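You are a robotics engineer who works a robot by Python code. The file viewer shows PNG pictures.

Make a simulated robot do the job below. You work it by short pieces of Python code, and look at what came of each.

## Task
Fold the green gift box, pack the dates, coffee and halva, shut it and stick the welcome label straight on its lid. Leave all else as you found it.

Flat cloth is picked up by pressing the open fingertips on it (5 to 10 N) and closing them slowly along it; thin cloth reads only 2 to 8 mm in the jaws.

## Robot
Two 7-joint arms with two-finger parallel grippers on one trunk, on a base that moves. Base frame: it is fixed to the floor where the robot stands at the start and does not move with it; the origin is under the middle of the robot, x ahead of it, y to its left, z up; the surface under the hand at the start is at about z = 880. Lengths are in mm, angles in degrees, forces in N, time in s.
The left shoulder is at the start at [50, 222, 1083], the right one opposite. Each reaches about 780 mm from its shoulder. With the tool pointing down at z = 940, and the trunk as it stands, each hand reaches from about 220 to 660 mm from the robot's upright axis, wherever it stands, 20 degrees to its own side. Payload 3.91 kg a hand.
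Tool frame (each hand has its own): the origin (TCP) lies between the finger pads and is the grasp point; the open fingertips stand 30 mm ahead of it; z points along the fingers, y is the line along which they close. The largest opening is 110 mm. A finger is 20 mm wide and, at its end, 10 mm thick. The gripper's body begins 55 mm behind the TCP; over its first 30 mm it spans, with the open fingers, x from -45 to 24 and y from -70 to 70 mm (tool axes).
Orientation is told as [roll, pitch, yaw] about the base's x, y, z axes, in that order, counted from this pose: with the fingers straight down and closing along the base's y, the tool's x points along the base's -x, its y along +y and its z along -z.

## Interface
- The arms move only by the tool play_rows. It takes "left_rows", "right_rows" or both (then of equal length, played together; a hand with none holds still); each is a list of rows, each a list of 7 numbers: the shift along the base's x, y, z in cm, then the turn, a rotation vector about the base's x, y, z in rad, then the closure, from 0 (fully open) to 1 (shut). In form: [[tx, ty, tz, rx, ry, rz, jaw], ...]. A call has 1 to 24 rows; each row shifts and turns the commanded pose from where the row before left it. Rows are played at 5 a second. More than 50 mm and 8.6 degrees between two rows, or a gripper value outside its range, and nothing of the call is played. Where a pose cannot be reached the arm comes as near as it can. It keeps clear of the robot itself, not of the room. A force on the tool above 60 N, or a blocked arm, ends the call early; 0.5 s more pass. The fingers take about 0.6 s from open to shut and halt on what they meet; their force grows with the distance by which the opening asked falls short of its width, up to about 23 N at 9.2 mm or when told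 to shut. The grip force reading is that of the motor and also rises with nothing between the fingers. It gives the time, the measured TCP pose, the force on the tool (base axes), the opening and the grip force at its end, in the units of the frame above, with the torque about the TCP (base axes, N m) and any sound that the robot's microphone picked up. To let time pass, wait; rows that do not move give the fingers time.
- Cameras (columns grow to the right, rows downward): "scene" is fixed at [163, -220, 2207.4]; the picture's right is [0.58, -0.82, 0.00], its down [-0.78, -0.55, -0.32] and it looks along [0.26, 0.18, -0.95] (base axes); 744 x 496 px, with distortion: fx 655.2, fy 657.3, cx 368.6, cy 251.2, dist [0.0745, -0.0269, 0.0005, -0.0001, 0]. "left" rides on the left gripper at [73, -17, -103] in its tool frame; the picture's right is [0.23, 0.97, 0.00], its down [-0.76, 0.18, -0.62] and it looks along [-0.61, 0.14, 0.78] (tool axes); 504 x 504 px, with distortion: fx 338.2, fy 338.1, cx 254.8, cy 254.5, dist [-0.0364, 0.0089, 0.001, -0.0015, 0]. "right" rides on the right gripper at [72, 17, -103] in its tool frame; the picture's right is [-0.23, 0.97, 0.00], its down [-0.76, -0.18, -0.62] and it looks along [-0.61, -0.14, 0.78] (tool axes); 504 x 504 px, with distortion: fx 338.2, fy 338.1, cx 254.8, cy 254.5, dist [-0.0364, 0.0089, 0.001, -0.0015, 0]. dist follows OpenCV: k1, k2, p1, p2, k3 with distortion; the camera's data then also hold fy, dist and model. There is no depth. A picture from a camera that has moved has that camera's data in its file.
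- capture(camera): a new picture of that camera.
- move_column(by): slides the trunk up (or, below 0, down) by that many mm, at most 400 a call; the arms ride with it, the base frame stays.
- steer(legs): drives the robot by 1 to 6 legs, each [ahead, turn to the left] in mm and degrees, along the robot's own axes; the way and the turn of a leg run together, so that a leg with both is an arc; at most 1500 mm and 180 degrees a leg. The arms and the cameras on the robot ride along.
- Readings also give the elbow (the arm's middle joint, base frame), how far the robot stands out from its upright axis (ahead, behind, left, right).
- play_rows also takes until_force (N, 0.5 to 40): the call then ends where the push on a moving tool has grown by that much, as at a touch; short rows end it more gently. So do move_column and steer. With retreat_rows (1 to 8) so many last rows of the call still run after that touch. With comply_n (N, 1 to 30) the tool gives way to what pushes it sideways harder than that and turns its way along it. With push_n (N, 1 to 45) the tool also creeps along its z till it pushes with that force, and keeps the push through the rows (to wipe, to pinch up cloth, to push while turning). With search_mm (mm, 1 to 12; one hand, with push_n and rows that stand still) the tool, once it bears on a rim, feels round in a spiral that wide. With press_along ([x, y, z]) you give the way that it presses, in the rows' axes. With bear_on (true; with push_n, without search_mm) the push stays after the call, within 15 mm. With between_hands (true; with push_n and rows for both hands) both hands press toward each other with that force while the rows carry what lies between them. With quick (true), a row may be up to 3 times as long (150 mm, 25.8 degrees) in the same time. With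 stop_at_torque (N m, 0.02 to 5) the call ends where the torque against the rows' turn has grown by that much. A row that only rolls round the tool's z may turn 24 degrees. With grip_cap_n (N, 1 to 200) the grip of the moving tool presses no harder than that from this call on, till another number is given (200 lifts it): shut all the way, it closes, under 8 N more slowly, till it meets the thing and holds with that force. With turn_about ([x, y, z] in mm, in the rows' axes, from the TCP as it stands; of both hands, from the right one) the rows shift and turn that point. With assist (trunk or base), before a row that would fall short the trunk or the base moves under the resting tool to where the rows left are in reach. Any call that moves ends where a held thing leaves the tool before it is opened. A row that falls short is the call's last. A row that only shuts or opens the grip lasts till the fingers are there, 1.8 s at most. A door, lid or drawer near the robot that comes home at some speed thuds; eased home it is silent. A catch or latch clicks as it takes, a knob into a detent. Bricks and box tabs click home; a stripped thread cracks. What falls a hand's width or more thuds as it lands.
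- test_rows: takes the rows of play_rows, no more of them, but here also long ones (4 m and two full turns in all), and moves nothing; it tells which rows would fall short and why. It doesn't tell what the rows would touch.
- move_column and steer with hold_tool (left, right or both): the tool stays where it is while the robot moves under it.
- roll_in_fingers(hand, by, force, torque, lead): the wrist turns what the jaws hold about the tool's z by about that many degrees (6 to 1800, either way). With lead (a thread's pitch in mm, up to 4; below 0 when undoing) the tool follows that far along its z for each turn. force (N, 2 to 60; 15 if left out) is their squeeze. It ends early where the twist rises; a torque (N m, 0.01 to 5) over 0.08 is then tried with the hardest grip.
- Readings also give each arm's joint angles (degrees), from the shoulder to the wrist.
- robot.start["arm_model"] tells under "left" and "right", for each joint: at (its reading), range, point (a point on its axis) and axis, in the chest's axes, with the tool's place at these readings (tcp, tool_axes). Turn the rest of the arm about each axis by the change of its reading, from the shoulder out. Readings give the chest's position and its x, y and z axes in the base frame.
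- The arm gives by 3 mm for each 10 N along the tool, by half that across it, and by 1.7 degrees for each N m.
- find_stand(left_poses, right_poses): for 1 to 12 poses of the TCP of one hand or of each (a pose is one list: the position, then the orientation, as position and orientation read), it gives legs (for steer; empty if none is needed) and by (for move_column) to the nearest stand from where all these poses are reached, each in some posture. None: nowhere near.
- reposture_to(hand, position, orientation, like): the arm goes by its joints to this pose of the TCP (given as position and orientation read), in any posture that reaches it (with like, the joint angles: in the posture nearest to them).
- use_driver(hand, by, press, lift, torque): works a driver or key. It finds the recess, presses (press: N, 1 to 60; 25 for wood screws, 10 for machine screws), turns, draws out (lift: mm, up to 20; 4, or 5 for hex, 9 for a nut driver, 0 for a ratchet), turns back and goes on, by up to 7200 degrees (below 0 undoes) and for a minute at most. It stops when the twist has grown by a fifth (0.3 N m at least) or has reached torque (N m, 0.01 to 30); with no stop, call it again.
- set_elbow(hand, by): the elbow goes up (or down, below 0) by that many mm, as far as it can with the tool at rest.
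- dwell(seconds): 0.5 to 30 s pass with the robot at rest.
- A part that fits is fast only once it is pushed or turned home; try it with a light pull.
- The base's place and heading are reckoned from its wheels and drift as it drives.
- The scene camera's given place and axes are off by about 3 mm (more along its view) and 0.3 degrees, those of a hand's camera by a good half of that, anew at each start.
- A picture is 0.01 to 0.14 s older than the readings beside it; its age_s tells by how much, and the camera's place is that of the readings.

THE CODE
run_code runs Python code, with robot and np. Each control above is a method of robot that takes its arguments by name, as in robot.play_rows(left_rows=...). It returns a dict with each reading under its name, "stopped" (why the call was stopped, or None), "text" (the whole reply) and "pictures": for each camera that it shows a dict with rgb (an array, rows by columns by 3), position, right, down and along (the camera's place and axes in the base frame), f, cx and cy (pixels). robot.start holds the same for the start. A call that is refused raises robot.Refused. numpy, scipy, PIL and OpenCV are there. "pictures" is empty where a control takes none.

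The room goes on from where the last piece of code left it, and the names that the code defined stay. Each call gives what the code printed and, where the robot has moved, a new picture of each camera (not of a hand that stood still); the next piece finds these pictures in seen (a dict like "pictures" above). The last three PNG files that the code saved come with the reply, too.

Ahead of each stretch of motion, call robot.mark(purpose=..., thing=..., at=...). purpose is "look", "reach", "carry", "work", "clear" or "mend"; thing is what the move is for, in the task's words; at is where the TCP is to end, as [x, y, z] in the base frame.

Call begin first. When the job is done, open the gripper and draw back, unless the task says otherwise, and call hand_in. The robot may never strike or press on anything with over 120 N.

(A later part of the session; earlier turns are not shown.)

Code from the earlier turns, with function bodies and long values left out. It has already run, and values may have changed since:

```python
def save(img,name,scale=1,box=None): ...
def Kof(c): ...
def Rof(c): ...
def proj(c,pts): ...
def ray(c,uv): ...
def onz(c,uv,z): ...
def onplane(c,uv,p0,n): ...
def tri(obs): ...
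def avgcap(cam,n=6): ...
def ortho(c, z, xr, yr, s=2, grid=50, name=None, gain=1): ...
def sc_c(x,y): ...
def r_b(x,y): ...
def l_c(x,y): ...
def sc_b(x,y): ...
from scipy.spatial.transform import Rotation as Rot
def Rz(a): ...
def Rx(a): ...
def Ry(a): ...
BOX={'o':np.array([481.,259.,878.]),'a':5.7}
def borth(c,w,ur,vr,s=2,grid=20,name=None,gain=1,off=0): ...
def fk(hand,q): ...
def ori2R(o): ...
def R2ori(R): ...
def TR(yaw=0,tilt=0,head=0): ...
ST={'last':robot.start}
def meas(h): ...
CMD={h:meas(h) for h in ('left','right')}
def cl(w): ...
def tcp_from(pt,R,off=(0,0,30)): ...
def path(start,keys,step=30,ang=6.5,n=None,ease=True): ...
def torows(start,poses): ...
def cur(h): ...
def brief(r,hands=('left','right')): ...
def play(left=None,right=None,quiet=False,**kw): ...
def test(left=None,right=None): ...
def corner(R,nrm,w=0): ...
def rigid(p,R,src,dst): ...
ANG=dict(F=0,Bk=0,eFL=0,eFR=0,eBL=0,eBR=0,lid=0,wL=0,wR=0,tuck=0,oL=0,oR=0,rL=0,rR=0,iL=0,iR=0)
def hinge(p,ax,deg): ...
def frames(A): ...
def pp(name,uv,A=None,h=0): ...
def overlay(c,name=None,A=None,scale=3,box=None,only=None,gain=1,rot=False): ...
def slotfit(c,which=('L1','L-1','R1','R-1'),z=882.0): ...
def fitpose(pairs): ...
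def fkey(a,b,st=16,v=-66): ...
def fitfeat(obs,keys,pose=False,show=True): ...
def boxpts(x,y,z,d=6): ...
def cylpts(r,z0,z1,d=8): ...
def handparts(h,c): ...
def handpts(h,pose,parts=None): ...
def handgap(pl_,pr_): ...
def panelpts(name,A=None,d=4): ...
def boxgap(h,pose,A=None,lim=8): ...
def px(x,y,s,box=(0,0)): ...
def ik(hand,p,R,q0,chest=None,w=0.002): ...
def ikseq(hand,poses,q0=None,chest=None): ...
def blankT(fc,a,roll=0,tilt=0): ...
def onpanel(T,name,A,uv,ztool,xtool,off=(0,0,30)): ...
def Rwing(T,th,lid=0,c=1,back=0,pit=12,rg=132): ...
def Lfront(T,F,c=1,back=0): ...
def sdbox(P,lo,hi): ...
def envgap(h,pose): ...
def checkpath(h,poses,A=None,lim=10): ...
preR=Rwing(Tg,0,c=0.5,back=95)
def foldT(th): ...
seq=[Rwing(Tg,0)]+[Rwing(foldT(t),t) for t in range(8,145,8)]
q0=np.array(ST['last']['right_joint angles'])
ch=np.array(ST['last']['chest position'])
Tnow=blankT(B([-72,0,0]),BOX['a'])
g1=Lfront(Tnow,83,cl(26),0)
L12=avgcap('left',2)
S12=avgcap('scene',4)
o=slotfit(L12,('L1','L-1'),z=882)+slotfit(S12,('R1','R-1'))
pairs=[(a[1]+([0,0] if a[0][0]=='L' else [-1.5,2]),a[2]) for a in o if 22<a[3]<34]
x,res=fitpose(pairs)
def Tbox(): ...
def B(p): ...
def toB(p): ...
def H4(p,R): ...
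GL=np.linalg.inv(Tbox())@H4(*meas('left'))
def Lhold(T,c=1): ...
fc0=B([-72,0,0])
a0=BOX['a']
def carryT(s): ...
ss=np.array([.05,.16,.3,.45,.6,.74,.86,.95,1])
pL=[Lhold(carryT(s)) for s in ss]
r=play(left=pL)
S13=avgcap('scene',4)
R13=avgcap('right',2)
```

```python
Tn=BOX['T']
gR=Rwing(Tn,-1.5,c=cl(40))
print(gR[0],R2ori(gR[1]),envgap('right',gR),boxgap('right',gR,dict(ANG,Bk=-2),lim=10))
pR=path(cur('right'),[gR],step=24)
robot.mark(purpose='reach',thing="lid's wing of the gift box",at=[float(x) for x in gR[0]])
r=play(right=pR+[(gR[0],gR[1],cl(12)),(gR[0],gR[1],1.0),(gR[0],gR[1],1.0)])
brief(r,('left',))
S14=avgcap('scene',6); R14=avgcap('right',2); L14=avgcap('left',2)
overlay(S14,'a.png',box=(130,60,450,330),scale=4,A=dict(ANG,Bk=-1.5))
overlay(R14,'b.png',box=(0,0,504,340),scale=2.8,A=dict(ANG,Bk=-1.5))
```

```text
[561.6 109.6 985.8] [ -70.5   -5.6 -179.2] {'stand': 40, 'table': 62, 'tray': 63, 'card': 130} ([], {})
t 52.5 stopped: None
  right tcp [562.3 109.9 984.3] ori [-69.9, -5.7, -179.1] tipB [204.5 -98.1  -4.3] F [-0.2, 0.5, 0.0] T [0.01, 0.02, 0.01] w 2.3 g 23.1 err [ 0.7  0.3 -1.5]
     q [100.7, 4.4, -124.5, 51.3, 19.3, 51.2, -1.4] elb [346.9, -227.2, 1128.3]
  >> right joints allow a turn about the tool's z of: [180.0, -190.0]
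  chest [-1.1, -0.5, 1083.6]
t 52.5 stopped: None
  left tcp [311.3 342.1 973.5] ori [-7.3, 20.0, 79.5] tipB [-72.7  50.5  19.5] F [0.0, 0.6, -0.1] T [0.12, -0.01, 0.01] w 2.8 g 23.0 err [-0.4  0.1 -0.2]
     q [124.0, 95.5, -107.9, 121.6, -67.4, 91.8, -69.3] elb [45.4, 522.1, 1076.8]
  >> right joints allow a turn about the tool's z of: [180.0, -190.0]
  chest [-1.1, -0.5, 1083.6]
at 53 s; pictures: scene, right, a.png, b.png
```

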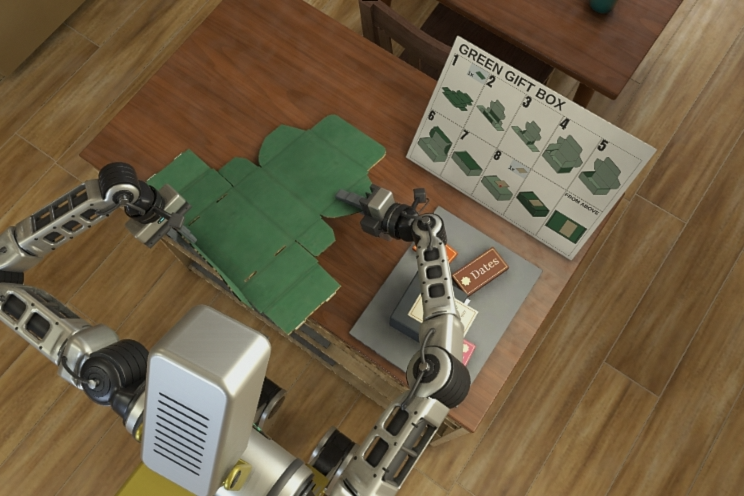

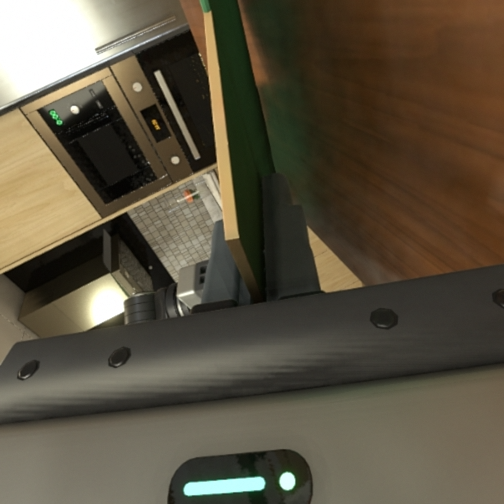

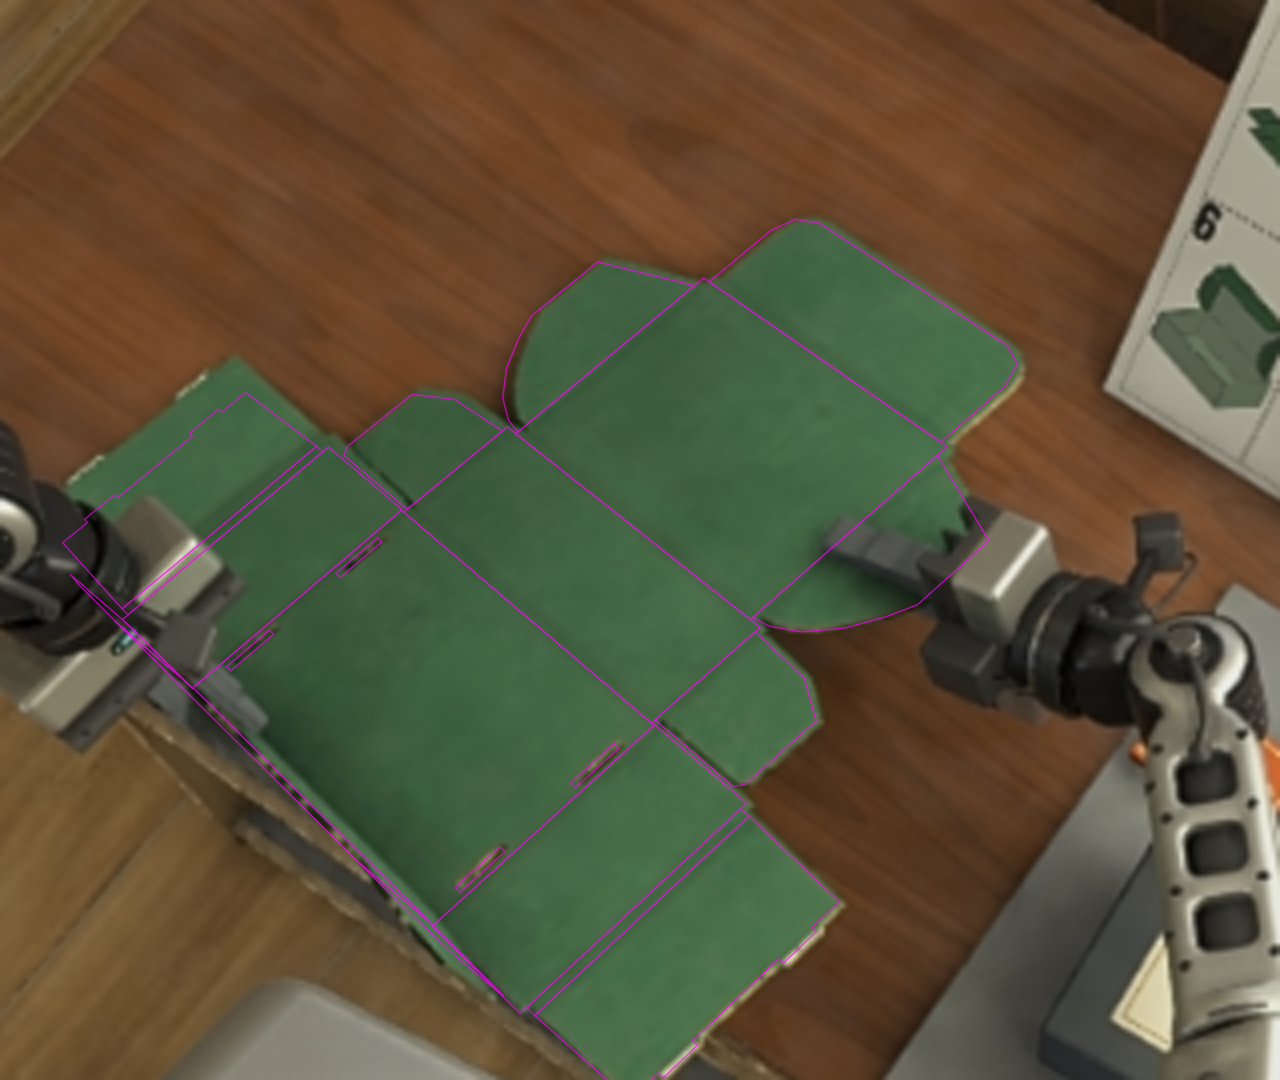

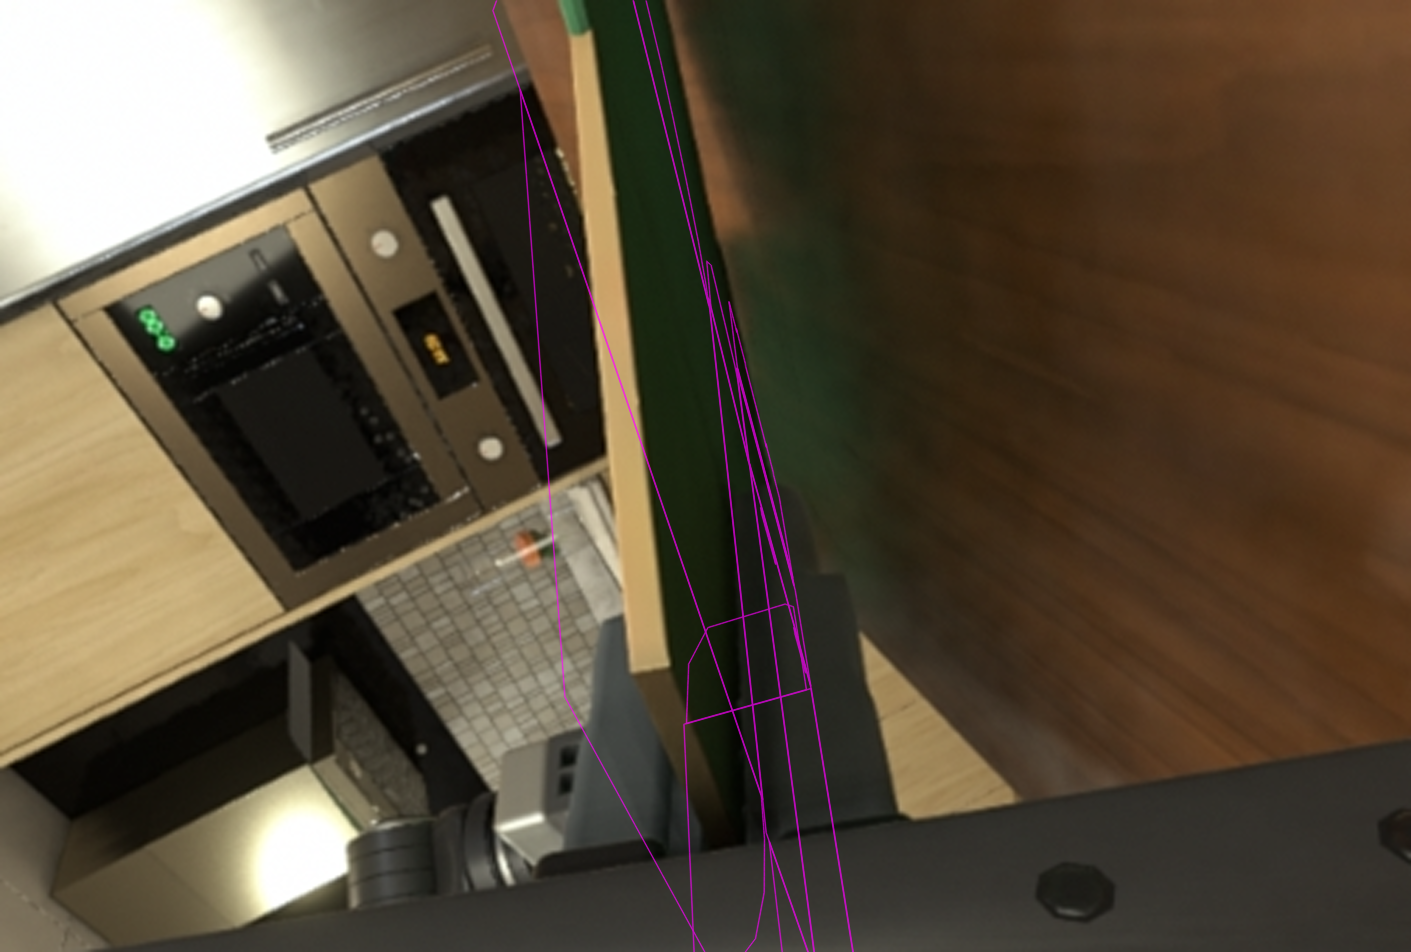

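```python
CMD['left']=meas('left'); CMD['right']=meas('right')
Tn=H4(*meas('left'))@np.linalg.inv(GL); BOX['T']=Tn
fcn=B([-72,0,0]); eul=Rot.from_matrix(Tn[:3,:3]).as_euler('xyz',degrees=True); print(fcn,eul)
def Rlid(T,th,lid=0,c=1,back=0):
    s,c_=np.sin(np.radians(12)),np.cos(np.radians(12))
    p,R=onpanel(T,'lid',dict(ANG,Bk=th,lid=lid),(204.5+back*s,-98.1-back*c_),(-s,c_,0),(1,0,0)); return (p,R,c)
def foldT(th):
    s=np.clip((th-4)/80,0,1); s=s*s*(3-2*s)
    e=eul*(1-s); ro=-e[0]
    T=np.eye(4); T[:3,:3]=Rot.from_euler('xyz',e,degrees=True).as_matrix()
    fc=np.array([fcn[0]+(314-fcn[0])*s,fcn[1]+(268-fcn[1])*s,880+(fcn[2]-880)*(1-s)+1.5*s]); T[:3,3]=fc-T[:3,:3]@np.array([-72,0,0.]); return T
def lidback(th): return -16*np.clip((th-80)/38,0,1)
ths=[1,6,12.5,19,25.5,32,38.5,45,51.5,58,65,72,79,87,95,103,110,115,118]
pL=[Lhold(foldT(t)) for t in ths]; pR=[Rlid(foldT(t),t,lidback(t)) for t in ths]
rows=np.array(torows(CMD['right'],pR)); print(np.degrees(np.linalg.norm(rows[:,3:6],axis=1)),np.linalg.norm(rows[:,:3],axis=1)*10)
for t,a,b in list(zip(ths,pL,pR))[::2]:
    BOX['T']=foldT(t); A=dict(ANG,F=83,Bk=t,lid=lidback(t))
    print(t,[g for g in boxgap('left',a,A,15)[0] if g[1]!='F'],[g for g in boxgap('right',b,A,15)[0] if g[0]!='finger'],envgap('right',b),handgap(a,b))
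for t in (130,143,148):
    BOX['T']=Te=blankT([314,268,880],0); A=dict(ANG,F=83,Bk=t,lid=-16); b=Rlid(Te,t,-16)
    print(t,[g for g in boxgap('right',b,A,15)[0] if g[1] not in('lid','wR')],envgap('right',b))
BOX['T']=Tn
test(left=pL,right=pR)
```

```text
[304.5 278.  944.7] [-20.3   0.1  -9.9]
[2.5 5.  6.6 6.8 7.  7.2 7.3 7.3 7.2 7.1 7.5 7.3 7.1 5.1 4.6 4.6 4.1 2.9 1.7] [ 7.6 11.9 13.  10.3  8.1  6.7  6.4  7.1  8.4  9.8 12.1 13.5 14.9 15.5 15.5 15.5 13.5  9.6  5.8]
1 [] [('body', 'wR', 10.8)] {'stand': 48, 'table': 69, 'tray': 71, 'card': 133} (267.6, 'body', 'finger')
12.5 [] [('body', 'wR', 10.8)] {'stand': 71, 'table': 90, 'tray': 92, 'card': 150} (255.8, 'body', 'finger')
25.5 [] [('body', 'wR', 10.8)] {'stand': 83, 'table': 97, 'tray': 103, 'card': 170} (240.3, 'body', 'finger')
38.5 [] [('body', 'wR', 10.8)] {'stand': 89, 'table': 96, 'tray': 106, 'card': 194} (221.8, 'cam', 'body')
51.5 [] [('body', 'wR', 10.8)] {'stand': 80, 'table': 92, 'tray': 101, 'card': 205} (201.2, 'cam', 'body')
65 [] [('body', 'wR', 10.8)] {'stand': 65, 'table': 90, 'tray': 96, 'card': 220} (177.8, 'cam', 'finger')
79 [] [('body', 'wR', 10.8)] {'stand': 55, 'table': 96, 'tray': 99, 'card': 235} (149.3, 'cam', 'finger')
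95 [] [('body', 'wR', 10.8)] {'stand': 56, 'table': 107, 'tray': 104, 'card': 262} (120.0, 'cam', 'finger')
110 [] [('body', 'wR', 10.8)] {'stand': 51, 'table': 96, 'tray': 98, 'card': 286} (94.3, 'cam', 'finger')
118 [] [('body', 'wR', 10.8)] {'stand': 47, 'table': 87, 'tray': 90, 'card': 298} (82.7, 'cam', 'finger')
130 [] {'stand': 43, 'table': 62, 'tray': 70, 'card': 320}
143 [('body', 'eFR', 8.9)] {'stand': 49, 'table': 34, 'tray': 55, 'card': 343}
148 [('body', 'eFR', 5.6)] {'stand': 53, 'table': 24, 'tray': 48, 'card': 351}
every row is in reach
at 53 s; pictures: scene
```

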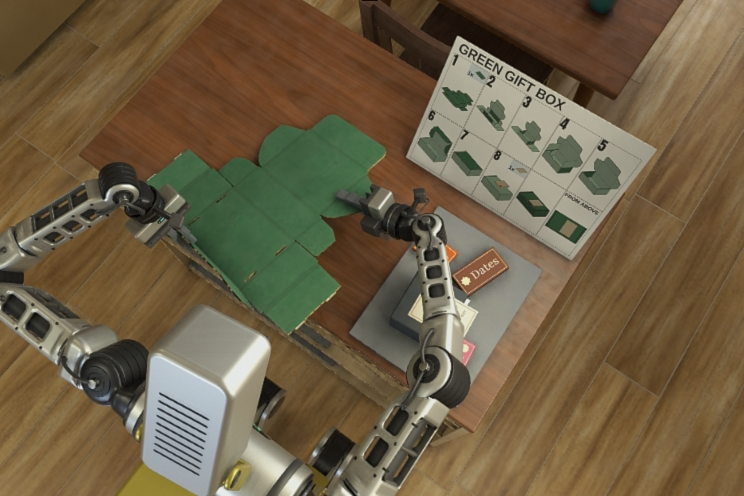

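```python
robot.mark(purpose='work',thing='back wall of the gift box',at=[float(x) for x in pR[-1][0]])
r=play(pL,pR)
BOX['T']=H4(*meas('left'))@np.linalg.inv(GL)
ANG.update(F=83,Bk=118,lid=-16)
S15=avgcap('scene',4); R15=avgcap('right',2); L15=avgcap('left',2)
overlay(S15,'a.png',box=(110,100,430,370),scale=4)
overlay(L15,'b.png',box=(0,0,504,340),scale=2.6)
```

```text
t 56.9 stopped: None
  left tcp [309.8 319.6 929.6] ori [-6.6, -0.2, 88.6] tipB [-70.5  55.4 -27.4] F [-2.6, -0.9, 2.0] T [0.23, 0.14, -0.27] w 2.8 g 22.1 err [ 0.3  1.3 -1.2]
     q [118.2, 87.5, -109.9, 135.5, -88.3, 90.5, -43.8] elb [80.8, 517.3, 1094.9]
  right tcp [ 412.5  139.1 1015.8] ori [46.8, 71.9, -45.0] tipB [  54.8 -106.1   30. ] F [3.2, 1.4, 2.4] T [-0.42, -0.37, -0.27] w 2.6 g 22.3 err [ 1.8 -1.5  3.9]
     q [95.5, 23.2, -101.6, 103.2, -13.5, 7.7, -88.6] elb [330.5, -324.0, 1106.8]
  >> left joints allow a turn about the tool's z of: [130.0, -210.0]
  >> right joints allow a turn about the tool's z of: [330.0, -130.0]
  chest [1.1, -0.1, 1083.3]
at 57 s; pictures: scene, right, left, a.png, b.png
```

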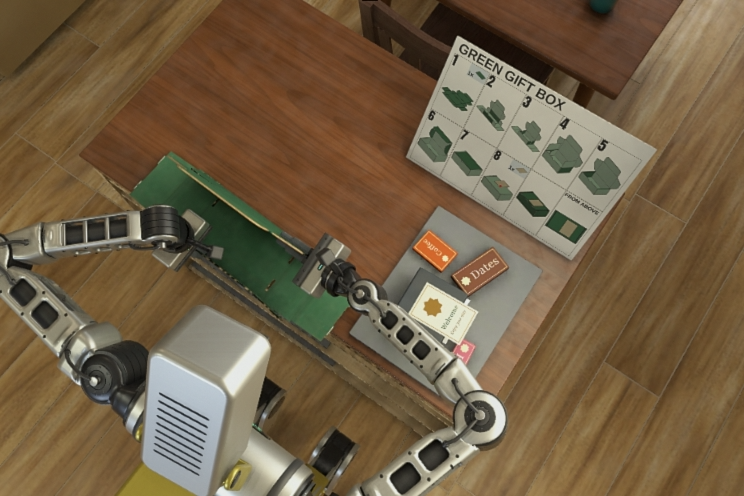

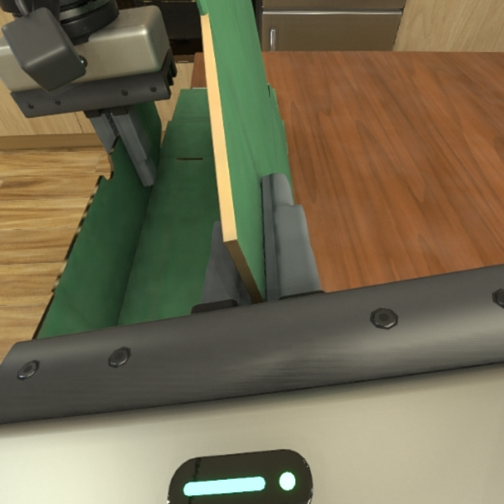

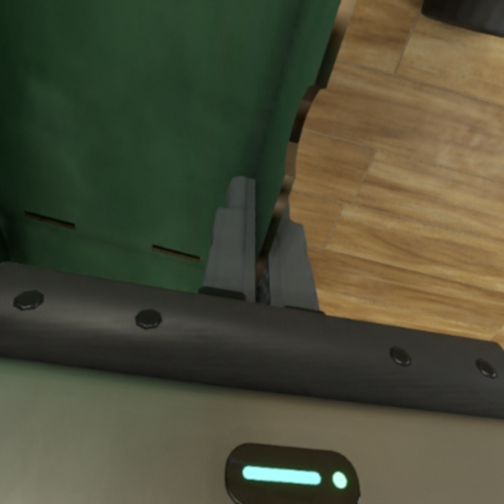

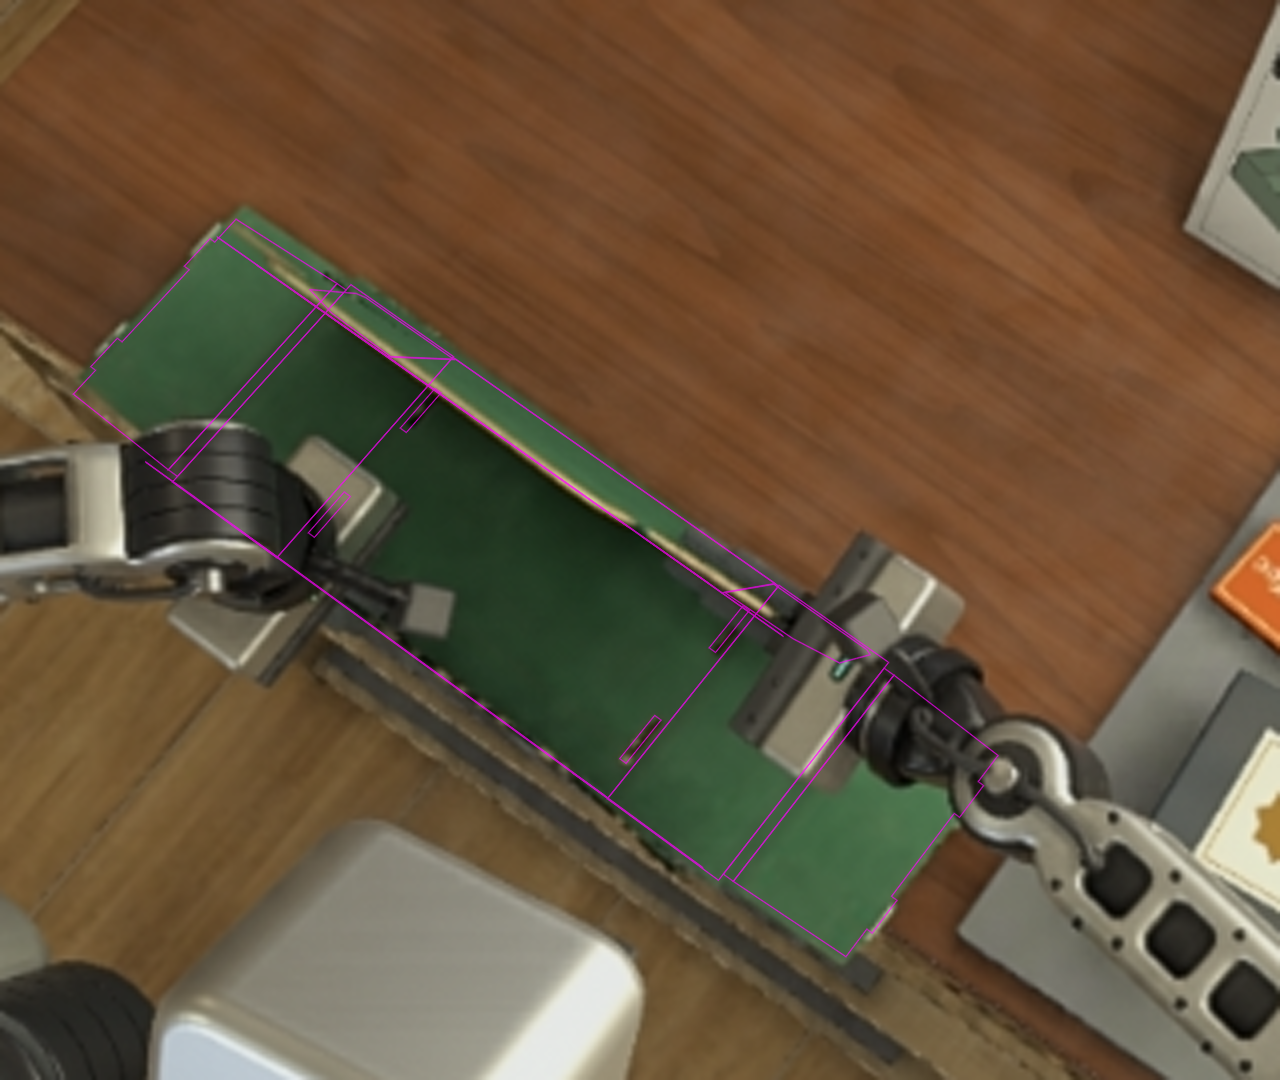

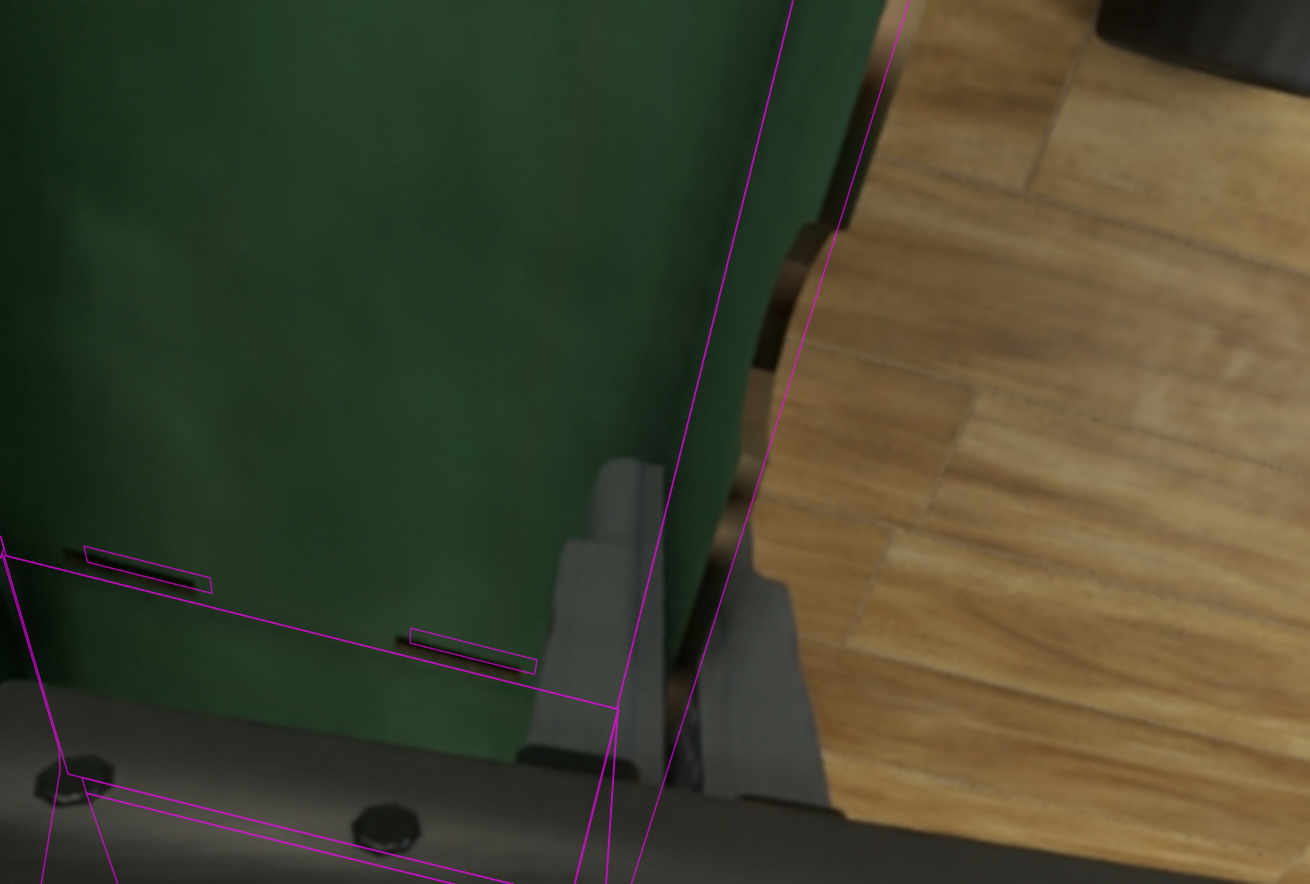

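```python
BOX['T']=None; BOX['o'][:]=[388.5,269,880]; BOX['a']=-0.5
Te=blankT([314,268,880],0)
p0,R0_,_=cur('left'); up=-R0_[:,2]
Rw=TR(62,38,-90)
keysL=[(p0+up*8,R0_,cl(22)),(p0+up*64+[0,25,0],R0_,cl(24)),(tcp_from(B([-66,175,92]),TR(80,14,-70)),TR(80,14,-70),cl(15)),(tcp_from(B([-10,245,75]),Rw),Rw,1)]
pL=path(cur('left'),keysL,step=30,ang=6)
n=len(pL); ths=[122,127,132,137,141,144,145]
pR=[cur('right')]*(n-len(ths)+1)+[Rlid(Te,t,-16) for t in ths]
print(n,len(pR))
for i,q in enumerate(pL):
    t=118 if i<n-len(ths)+1 else ths[i-(n-len(ths)+1)]
    print(i,t,boxgap('left',q,dict(ANG,Bk=t),12)[0])
test(left=pL+[pL[-1]],right=pR)
```

```text
13 14
0 118 [('finger', 'F', 8.2)]
1 118 [('finger', 'F', 10.6)]
2 118 []
3 118 []
4 118 []
5 118 []
6 118 []
7 122 []
8 127 []
9 132 []
10 137 []
11 141 []
12 144 []
every row is in reach
at 57 s; pictures: scene
```

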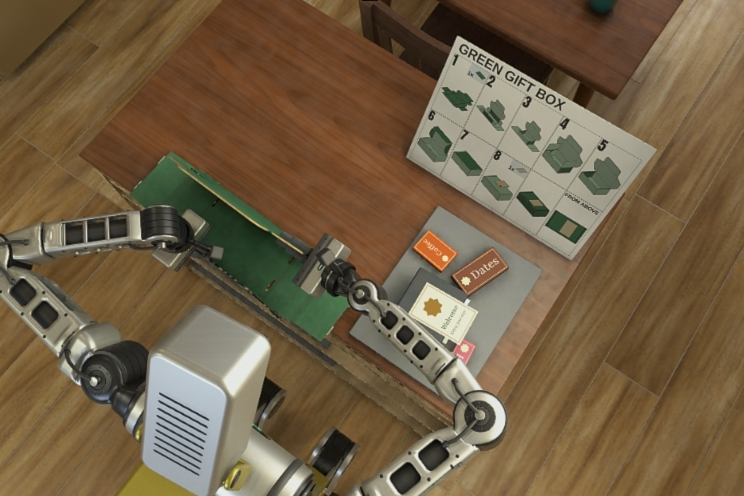

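```python
robot.mark(purpose='clear',thing='front wall of the gift box',at=[float(x) for x in pL[-1][0]])
r=play(left=[(p0,R0_,cl(22))]+pL)
CMD['left']=meas('left')
pR=[Rlid(Te,t,-16) for t in [121,126,131,136,140,143,145]]
robot.mark(purpose='work',thing='back wall of the gift box',at=[float(x) for x in pR[-1][0]])
r=play(right=pR+[pR[-1]]*2)
ANG.update(Bk=143)
S16=avgcap('scene',4); R16=avgcap('right',2); L16=avgcap('left',2)
overlay(S16,'a.png',box=(110,100,430,370),scale=4)
overlay(L16,'b.png',box=(0,0,504,340),scale=2.6,gain=1.3)
```

```text
t 60.5 stopped: None
  left tcp [382.6 533.7 979.2] ori [-20.0, 32.9, 56.1] tipB [ -8.1 246.2  75.5] F [0.5, -0.6, -0.2] T [0.01, 0.04, 0.01] w 0.1 g 17.7 err [2.  1.2 0.6]
     q [119.2, 76.0, -121.0, 51.7, -47.6, 107.4, -137.6] elb [136.6, 507.4, 1114.7]
  >> left joints allow a turn about the tool's z of: [30.0, -310.0]
  chest [-0.5, 1.0, 1081.7]
t 62.8 stopped: None
  right tcp [355.  140.1 981. ] ori [77.1, 48.3, -17.0] tipB [-28.9 -99.7  96.5] F [-2.8, 0.1, 10.5] T [0.12, -0.44, 0.03] w 2.6 g 22.6 err [-2.3 -0.5  6.2]
     q [90.6, 24.2, -105.1, 117.1, -29.8, -11.8, -105.5] elb [333.2, -327.6, 1081.0]
  >> right joints allow a turn about the tool's z of: [360.0, -130.0]
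  chest [-1.3, -0.3, 1081.2]
at 63 s; pictures: scene, right, left, a.png, b.png
```

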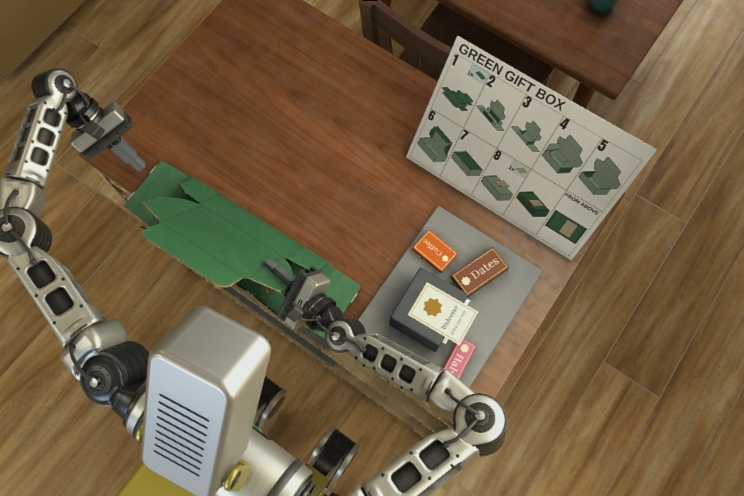

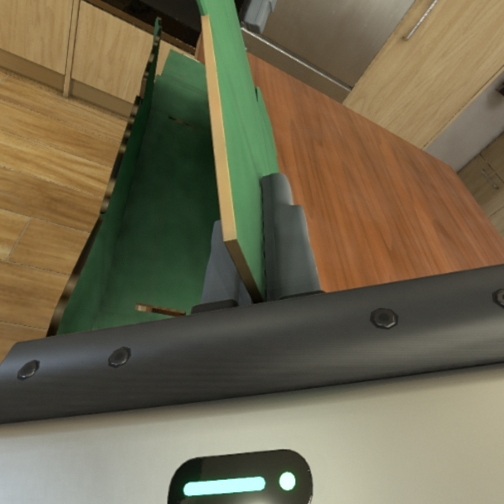

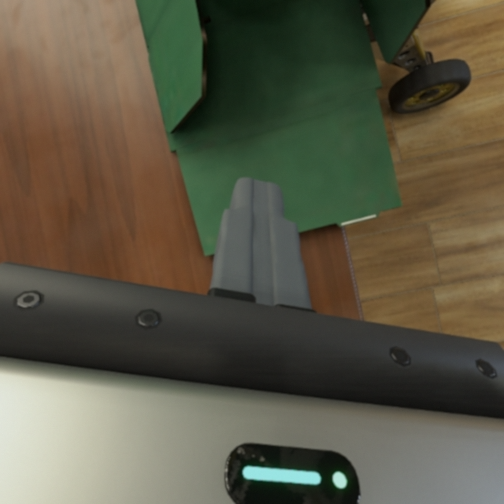

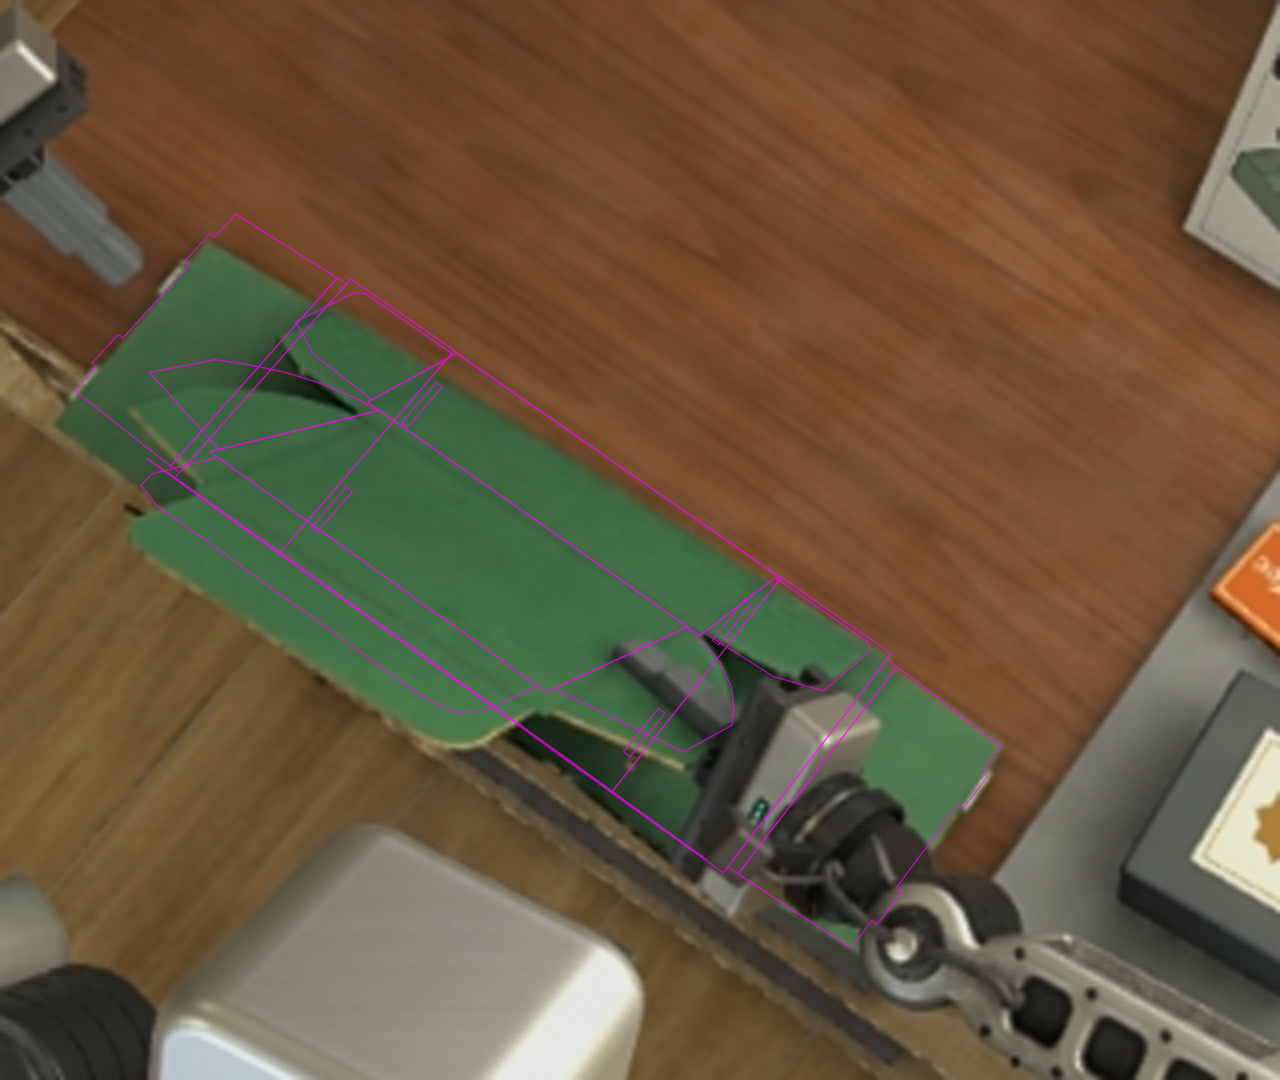

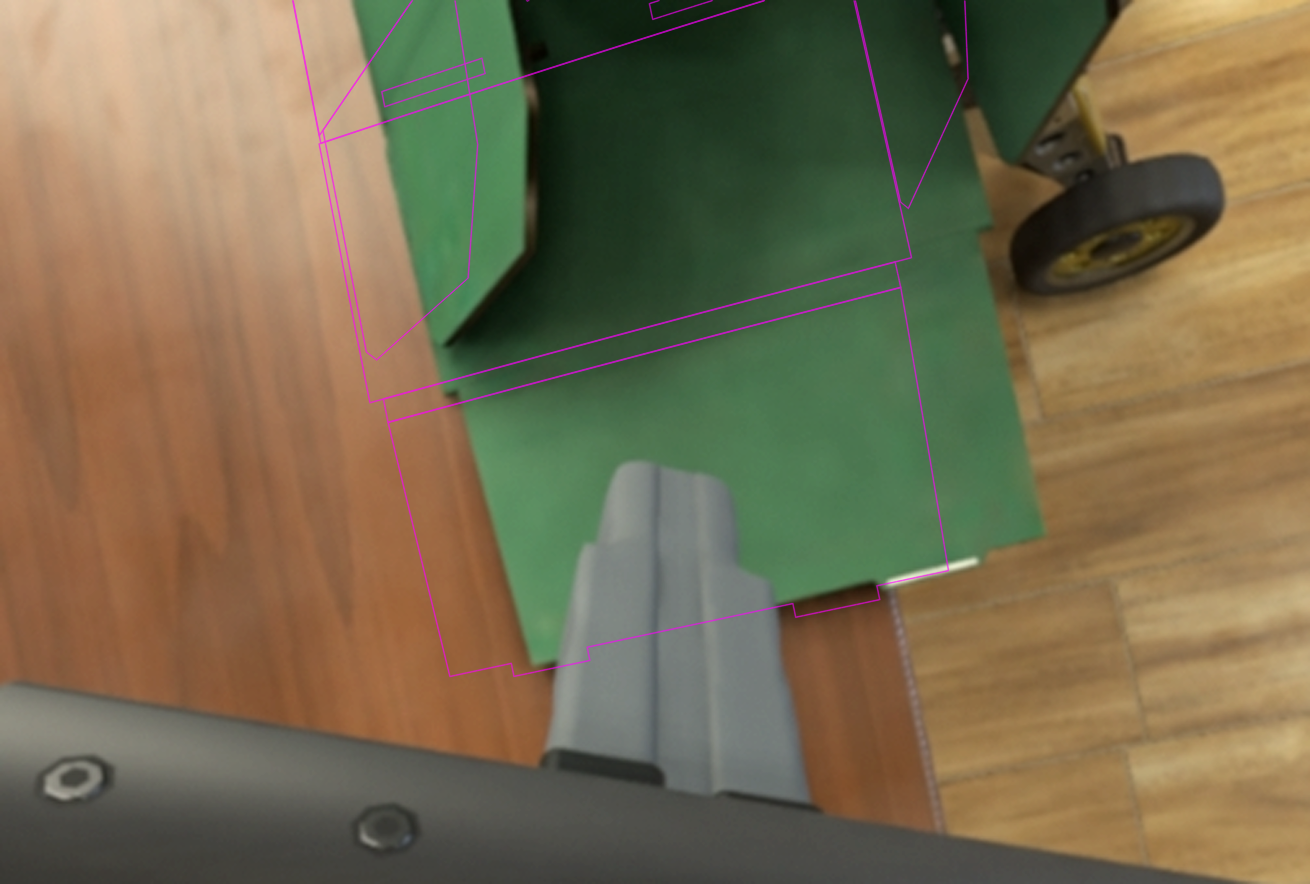

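```python
obs=[(L16,'eBL',(126,177),px(447,346,2.6),-1),(L16,'eBL',(139,153),px(530,245,2.6),-1),(L16,'oL',(72.5,186),px(444,396,2.6),1),(L16,'iL',(65.5,263),px(533,665,2.6),1),(L16,'iL',(-65.5,263),px(1045,535,2.6),1),(L16,'oL',(-72.5,186),px(992,226,2.6),1),
(S16,'iR',(65.5,-263),px(1003,745,4,(110,100)),1),(S16,'iL',(65.5,263),px(208,241,4,(110,100)),1),(S16,'Bk',(145.5,-110.5),px(708,632,4,(110,100)),-1),(S16,'Bk',(145.5,110.5),px(352,410,4,(110,100)),-1),(S16,'wL',(255,165.5),px(130,411,4,(110,100)),-1),(S16,'wR',(255,-165.5),px(683,768,4,(110,100)),-1),(S16,'lid',(284,-102.5),px(543,713,4,(110,100)),-1)]
x=fitfeat(obs,['Bk','lid','eBL'],pose=True)
BOX['o'][:2]=x[3:5]; BOX['a']=x[5]; ANG.update(Bk=x[0],lid=x[1],eBL=x[2])
overlay(S16,'a.png',box=(110,100,430,370),scale=4)
overlay(R16,'b.png',box=(0,0,504,340),scale=2.6,gain=1.3)
print(boxgap('right',meas('right')+(1,),lim=15))
```

```text
{'Bk': np.float64(141.3), 'lid': np.float64(-3.9), 'eBL': np.float64(-7.4), 'x': np.float64(387.9), 'y': np.float64(277.8), 'a': np.float64(4.0)} res [ 18.3 -18.5  -8.6 -32.6  -5.3  15.9   0.2  16.9  -2.2  10.7  -6.3   9.   -0.6 -11.3  -4.3  -3.1  -3.2  -6.1  -2.3  -2.4  -3.6   1.6  -1.1  -3.7  -1.9  -0. ]
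([('finger', 'lid', 1.3), ('body', 'eFR', 14.2), ('finger', 'wR', 0.1)], {})
at 63 s; pictures: a.png, b.png
```

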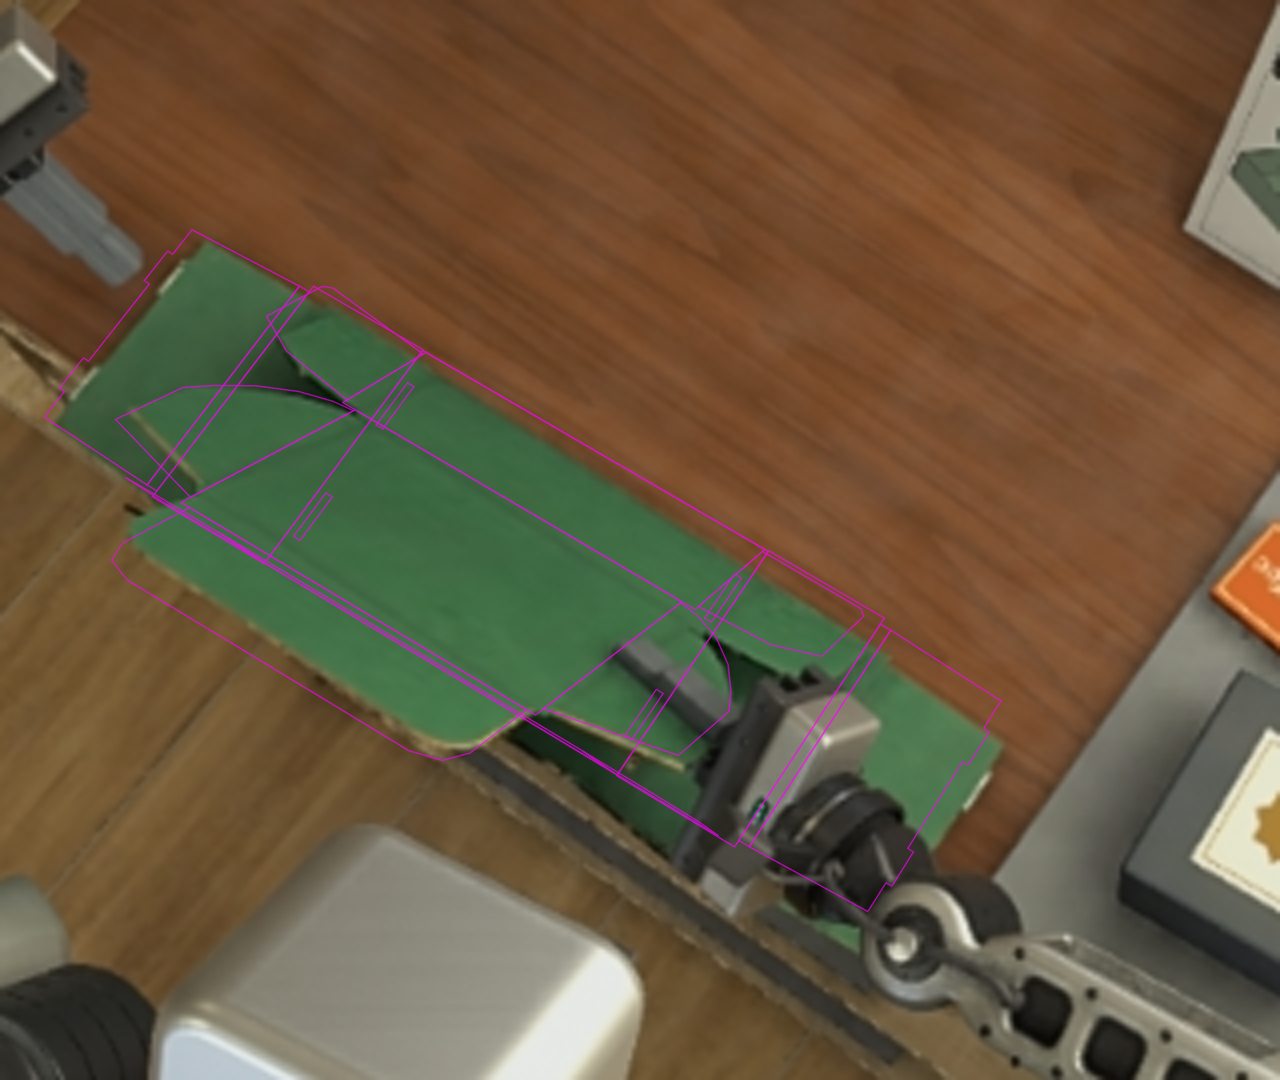

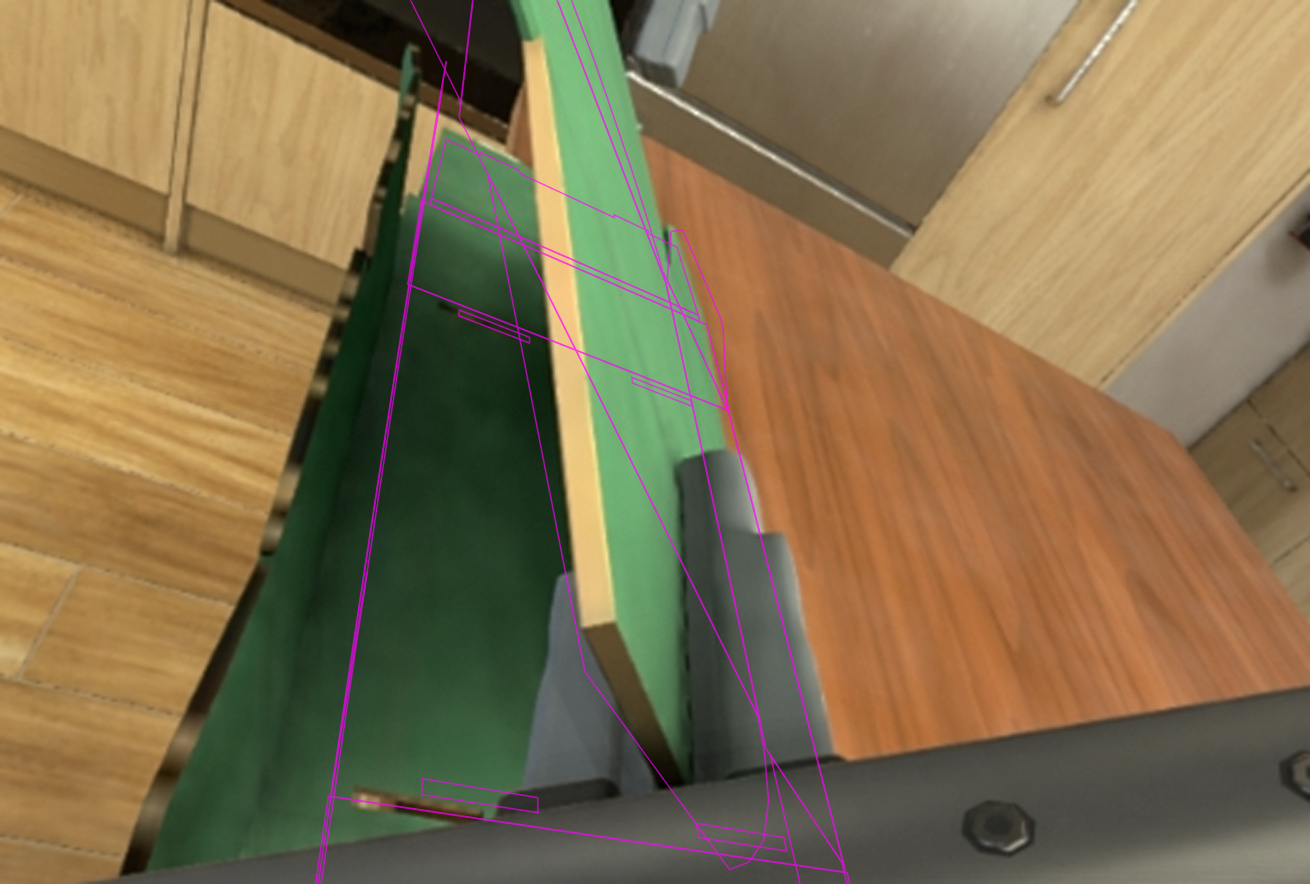

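```python
obs2=obs[2:]+[(R16,'slotR-1',(-52,-106.5),px(353,797,2.6),1)]
x=fitfeat(obs2,['Bk','lid'],pose=True)
BOX['o'][:2]=x[2:4]; BOX['a']=x[4]; ANG.update(Bk=x[0],lid=x[1],eBL=0)
overlay(S16,'a.png',box=(110,100,430,370),scale=4)
overlay(L16,'b.png',box=(0,0,504,340),scale=2.6,gain=1.3)
overlay(R16,'c.png',box=(0,0,504,340),scale=2.6,gain=1.3)
print(boxgap('right',meas('right')+(1,),lim=15))
```

```text
{'Bk': np.float64(135.6), 'lid': np.float64(-2.8), 'x': np.float64(376.8), 'y': np.float64(268.9), 'a': np.float64(2.1)} res [-1.9 -1.2  0.2  1.1 -0.1  0.  -0.2 -2.5 -1.6 -0.9 -1.3  0.2 -2.9 -0.7 -0.5 -0.2 -1.5 -1.2 -1.  -1.  -1.4  0.5  0.2  0.2]
([('finger', 'lid', 1.0), ('body', 'eFR', 7.3), ('finger', 'wR', 0.6), ('body', 'wR', 11.0)], {})
at 63 s; pictures: a.png, b.png, c.png
```

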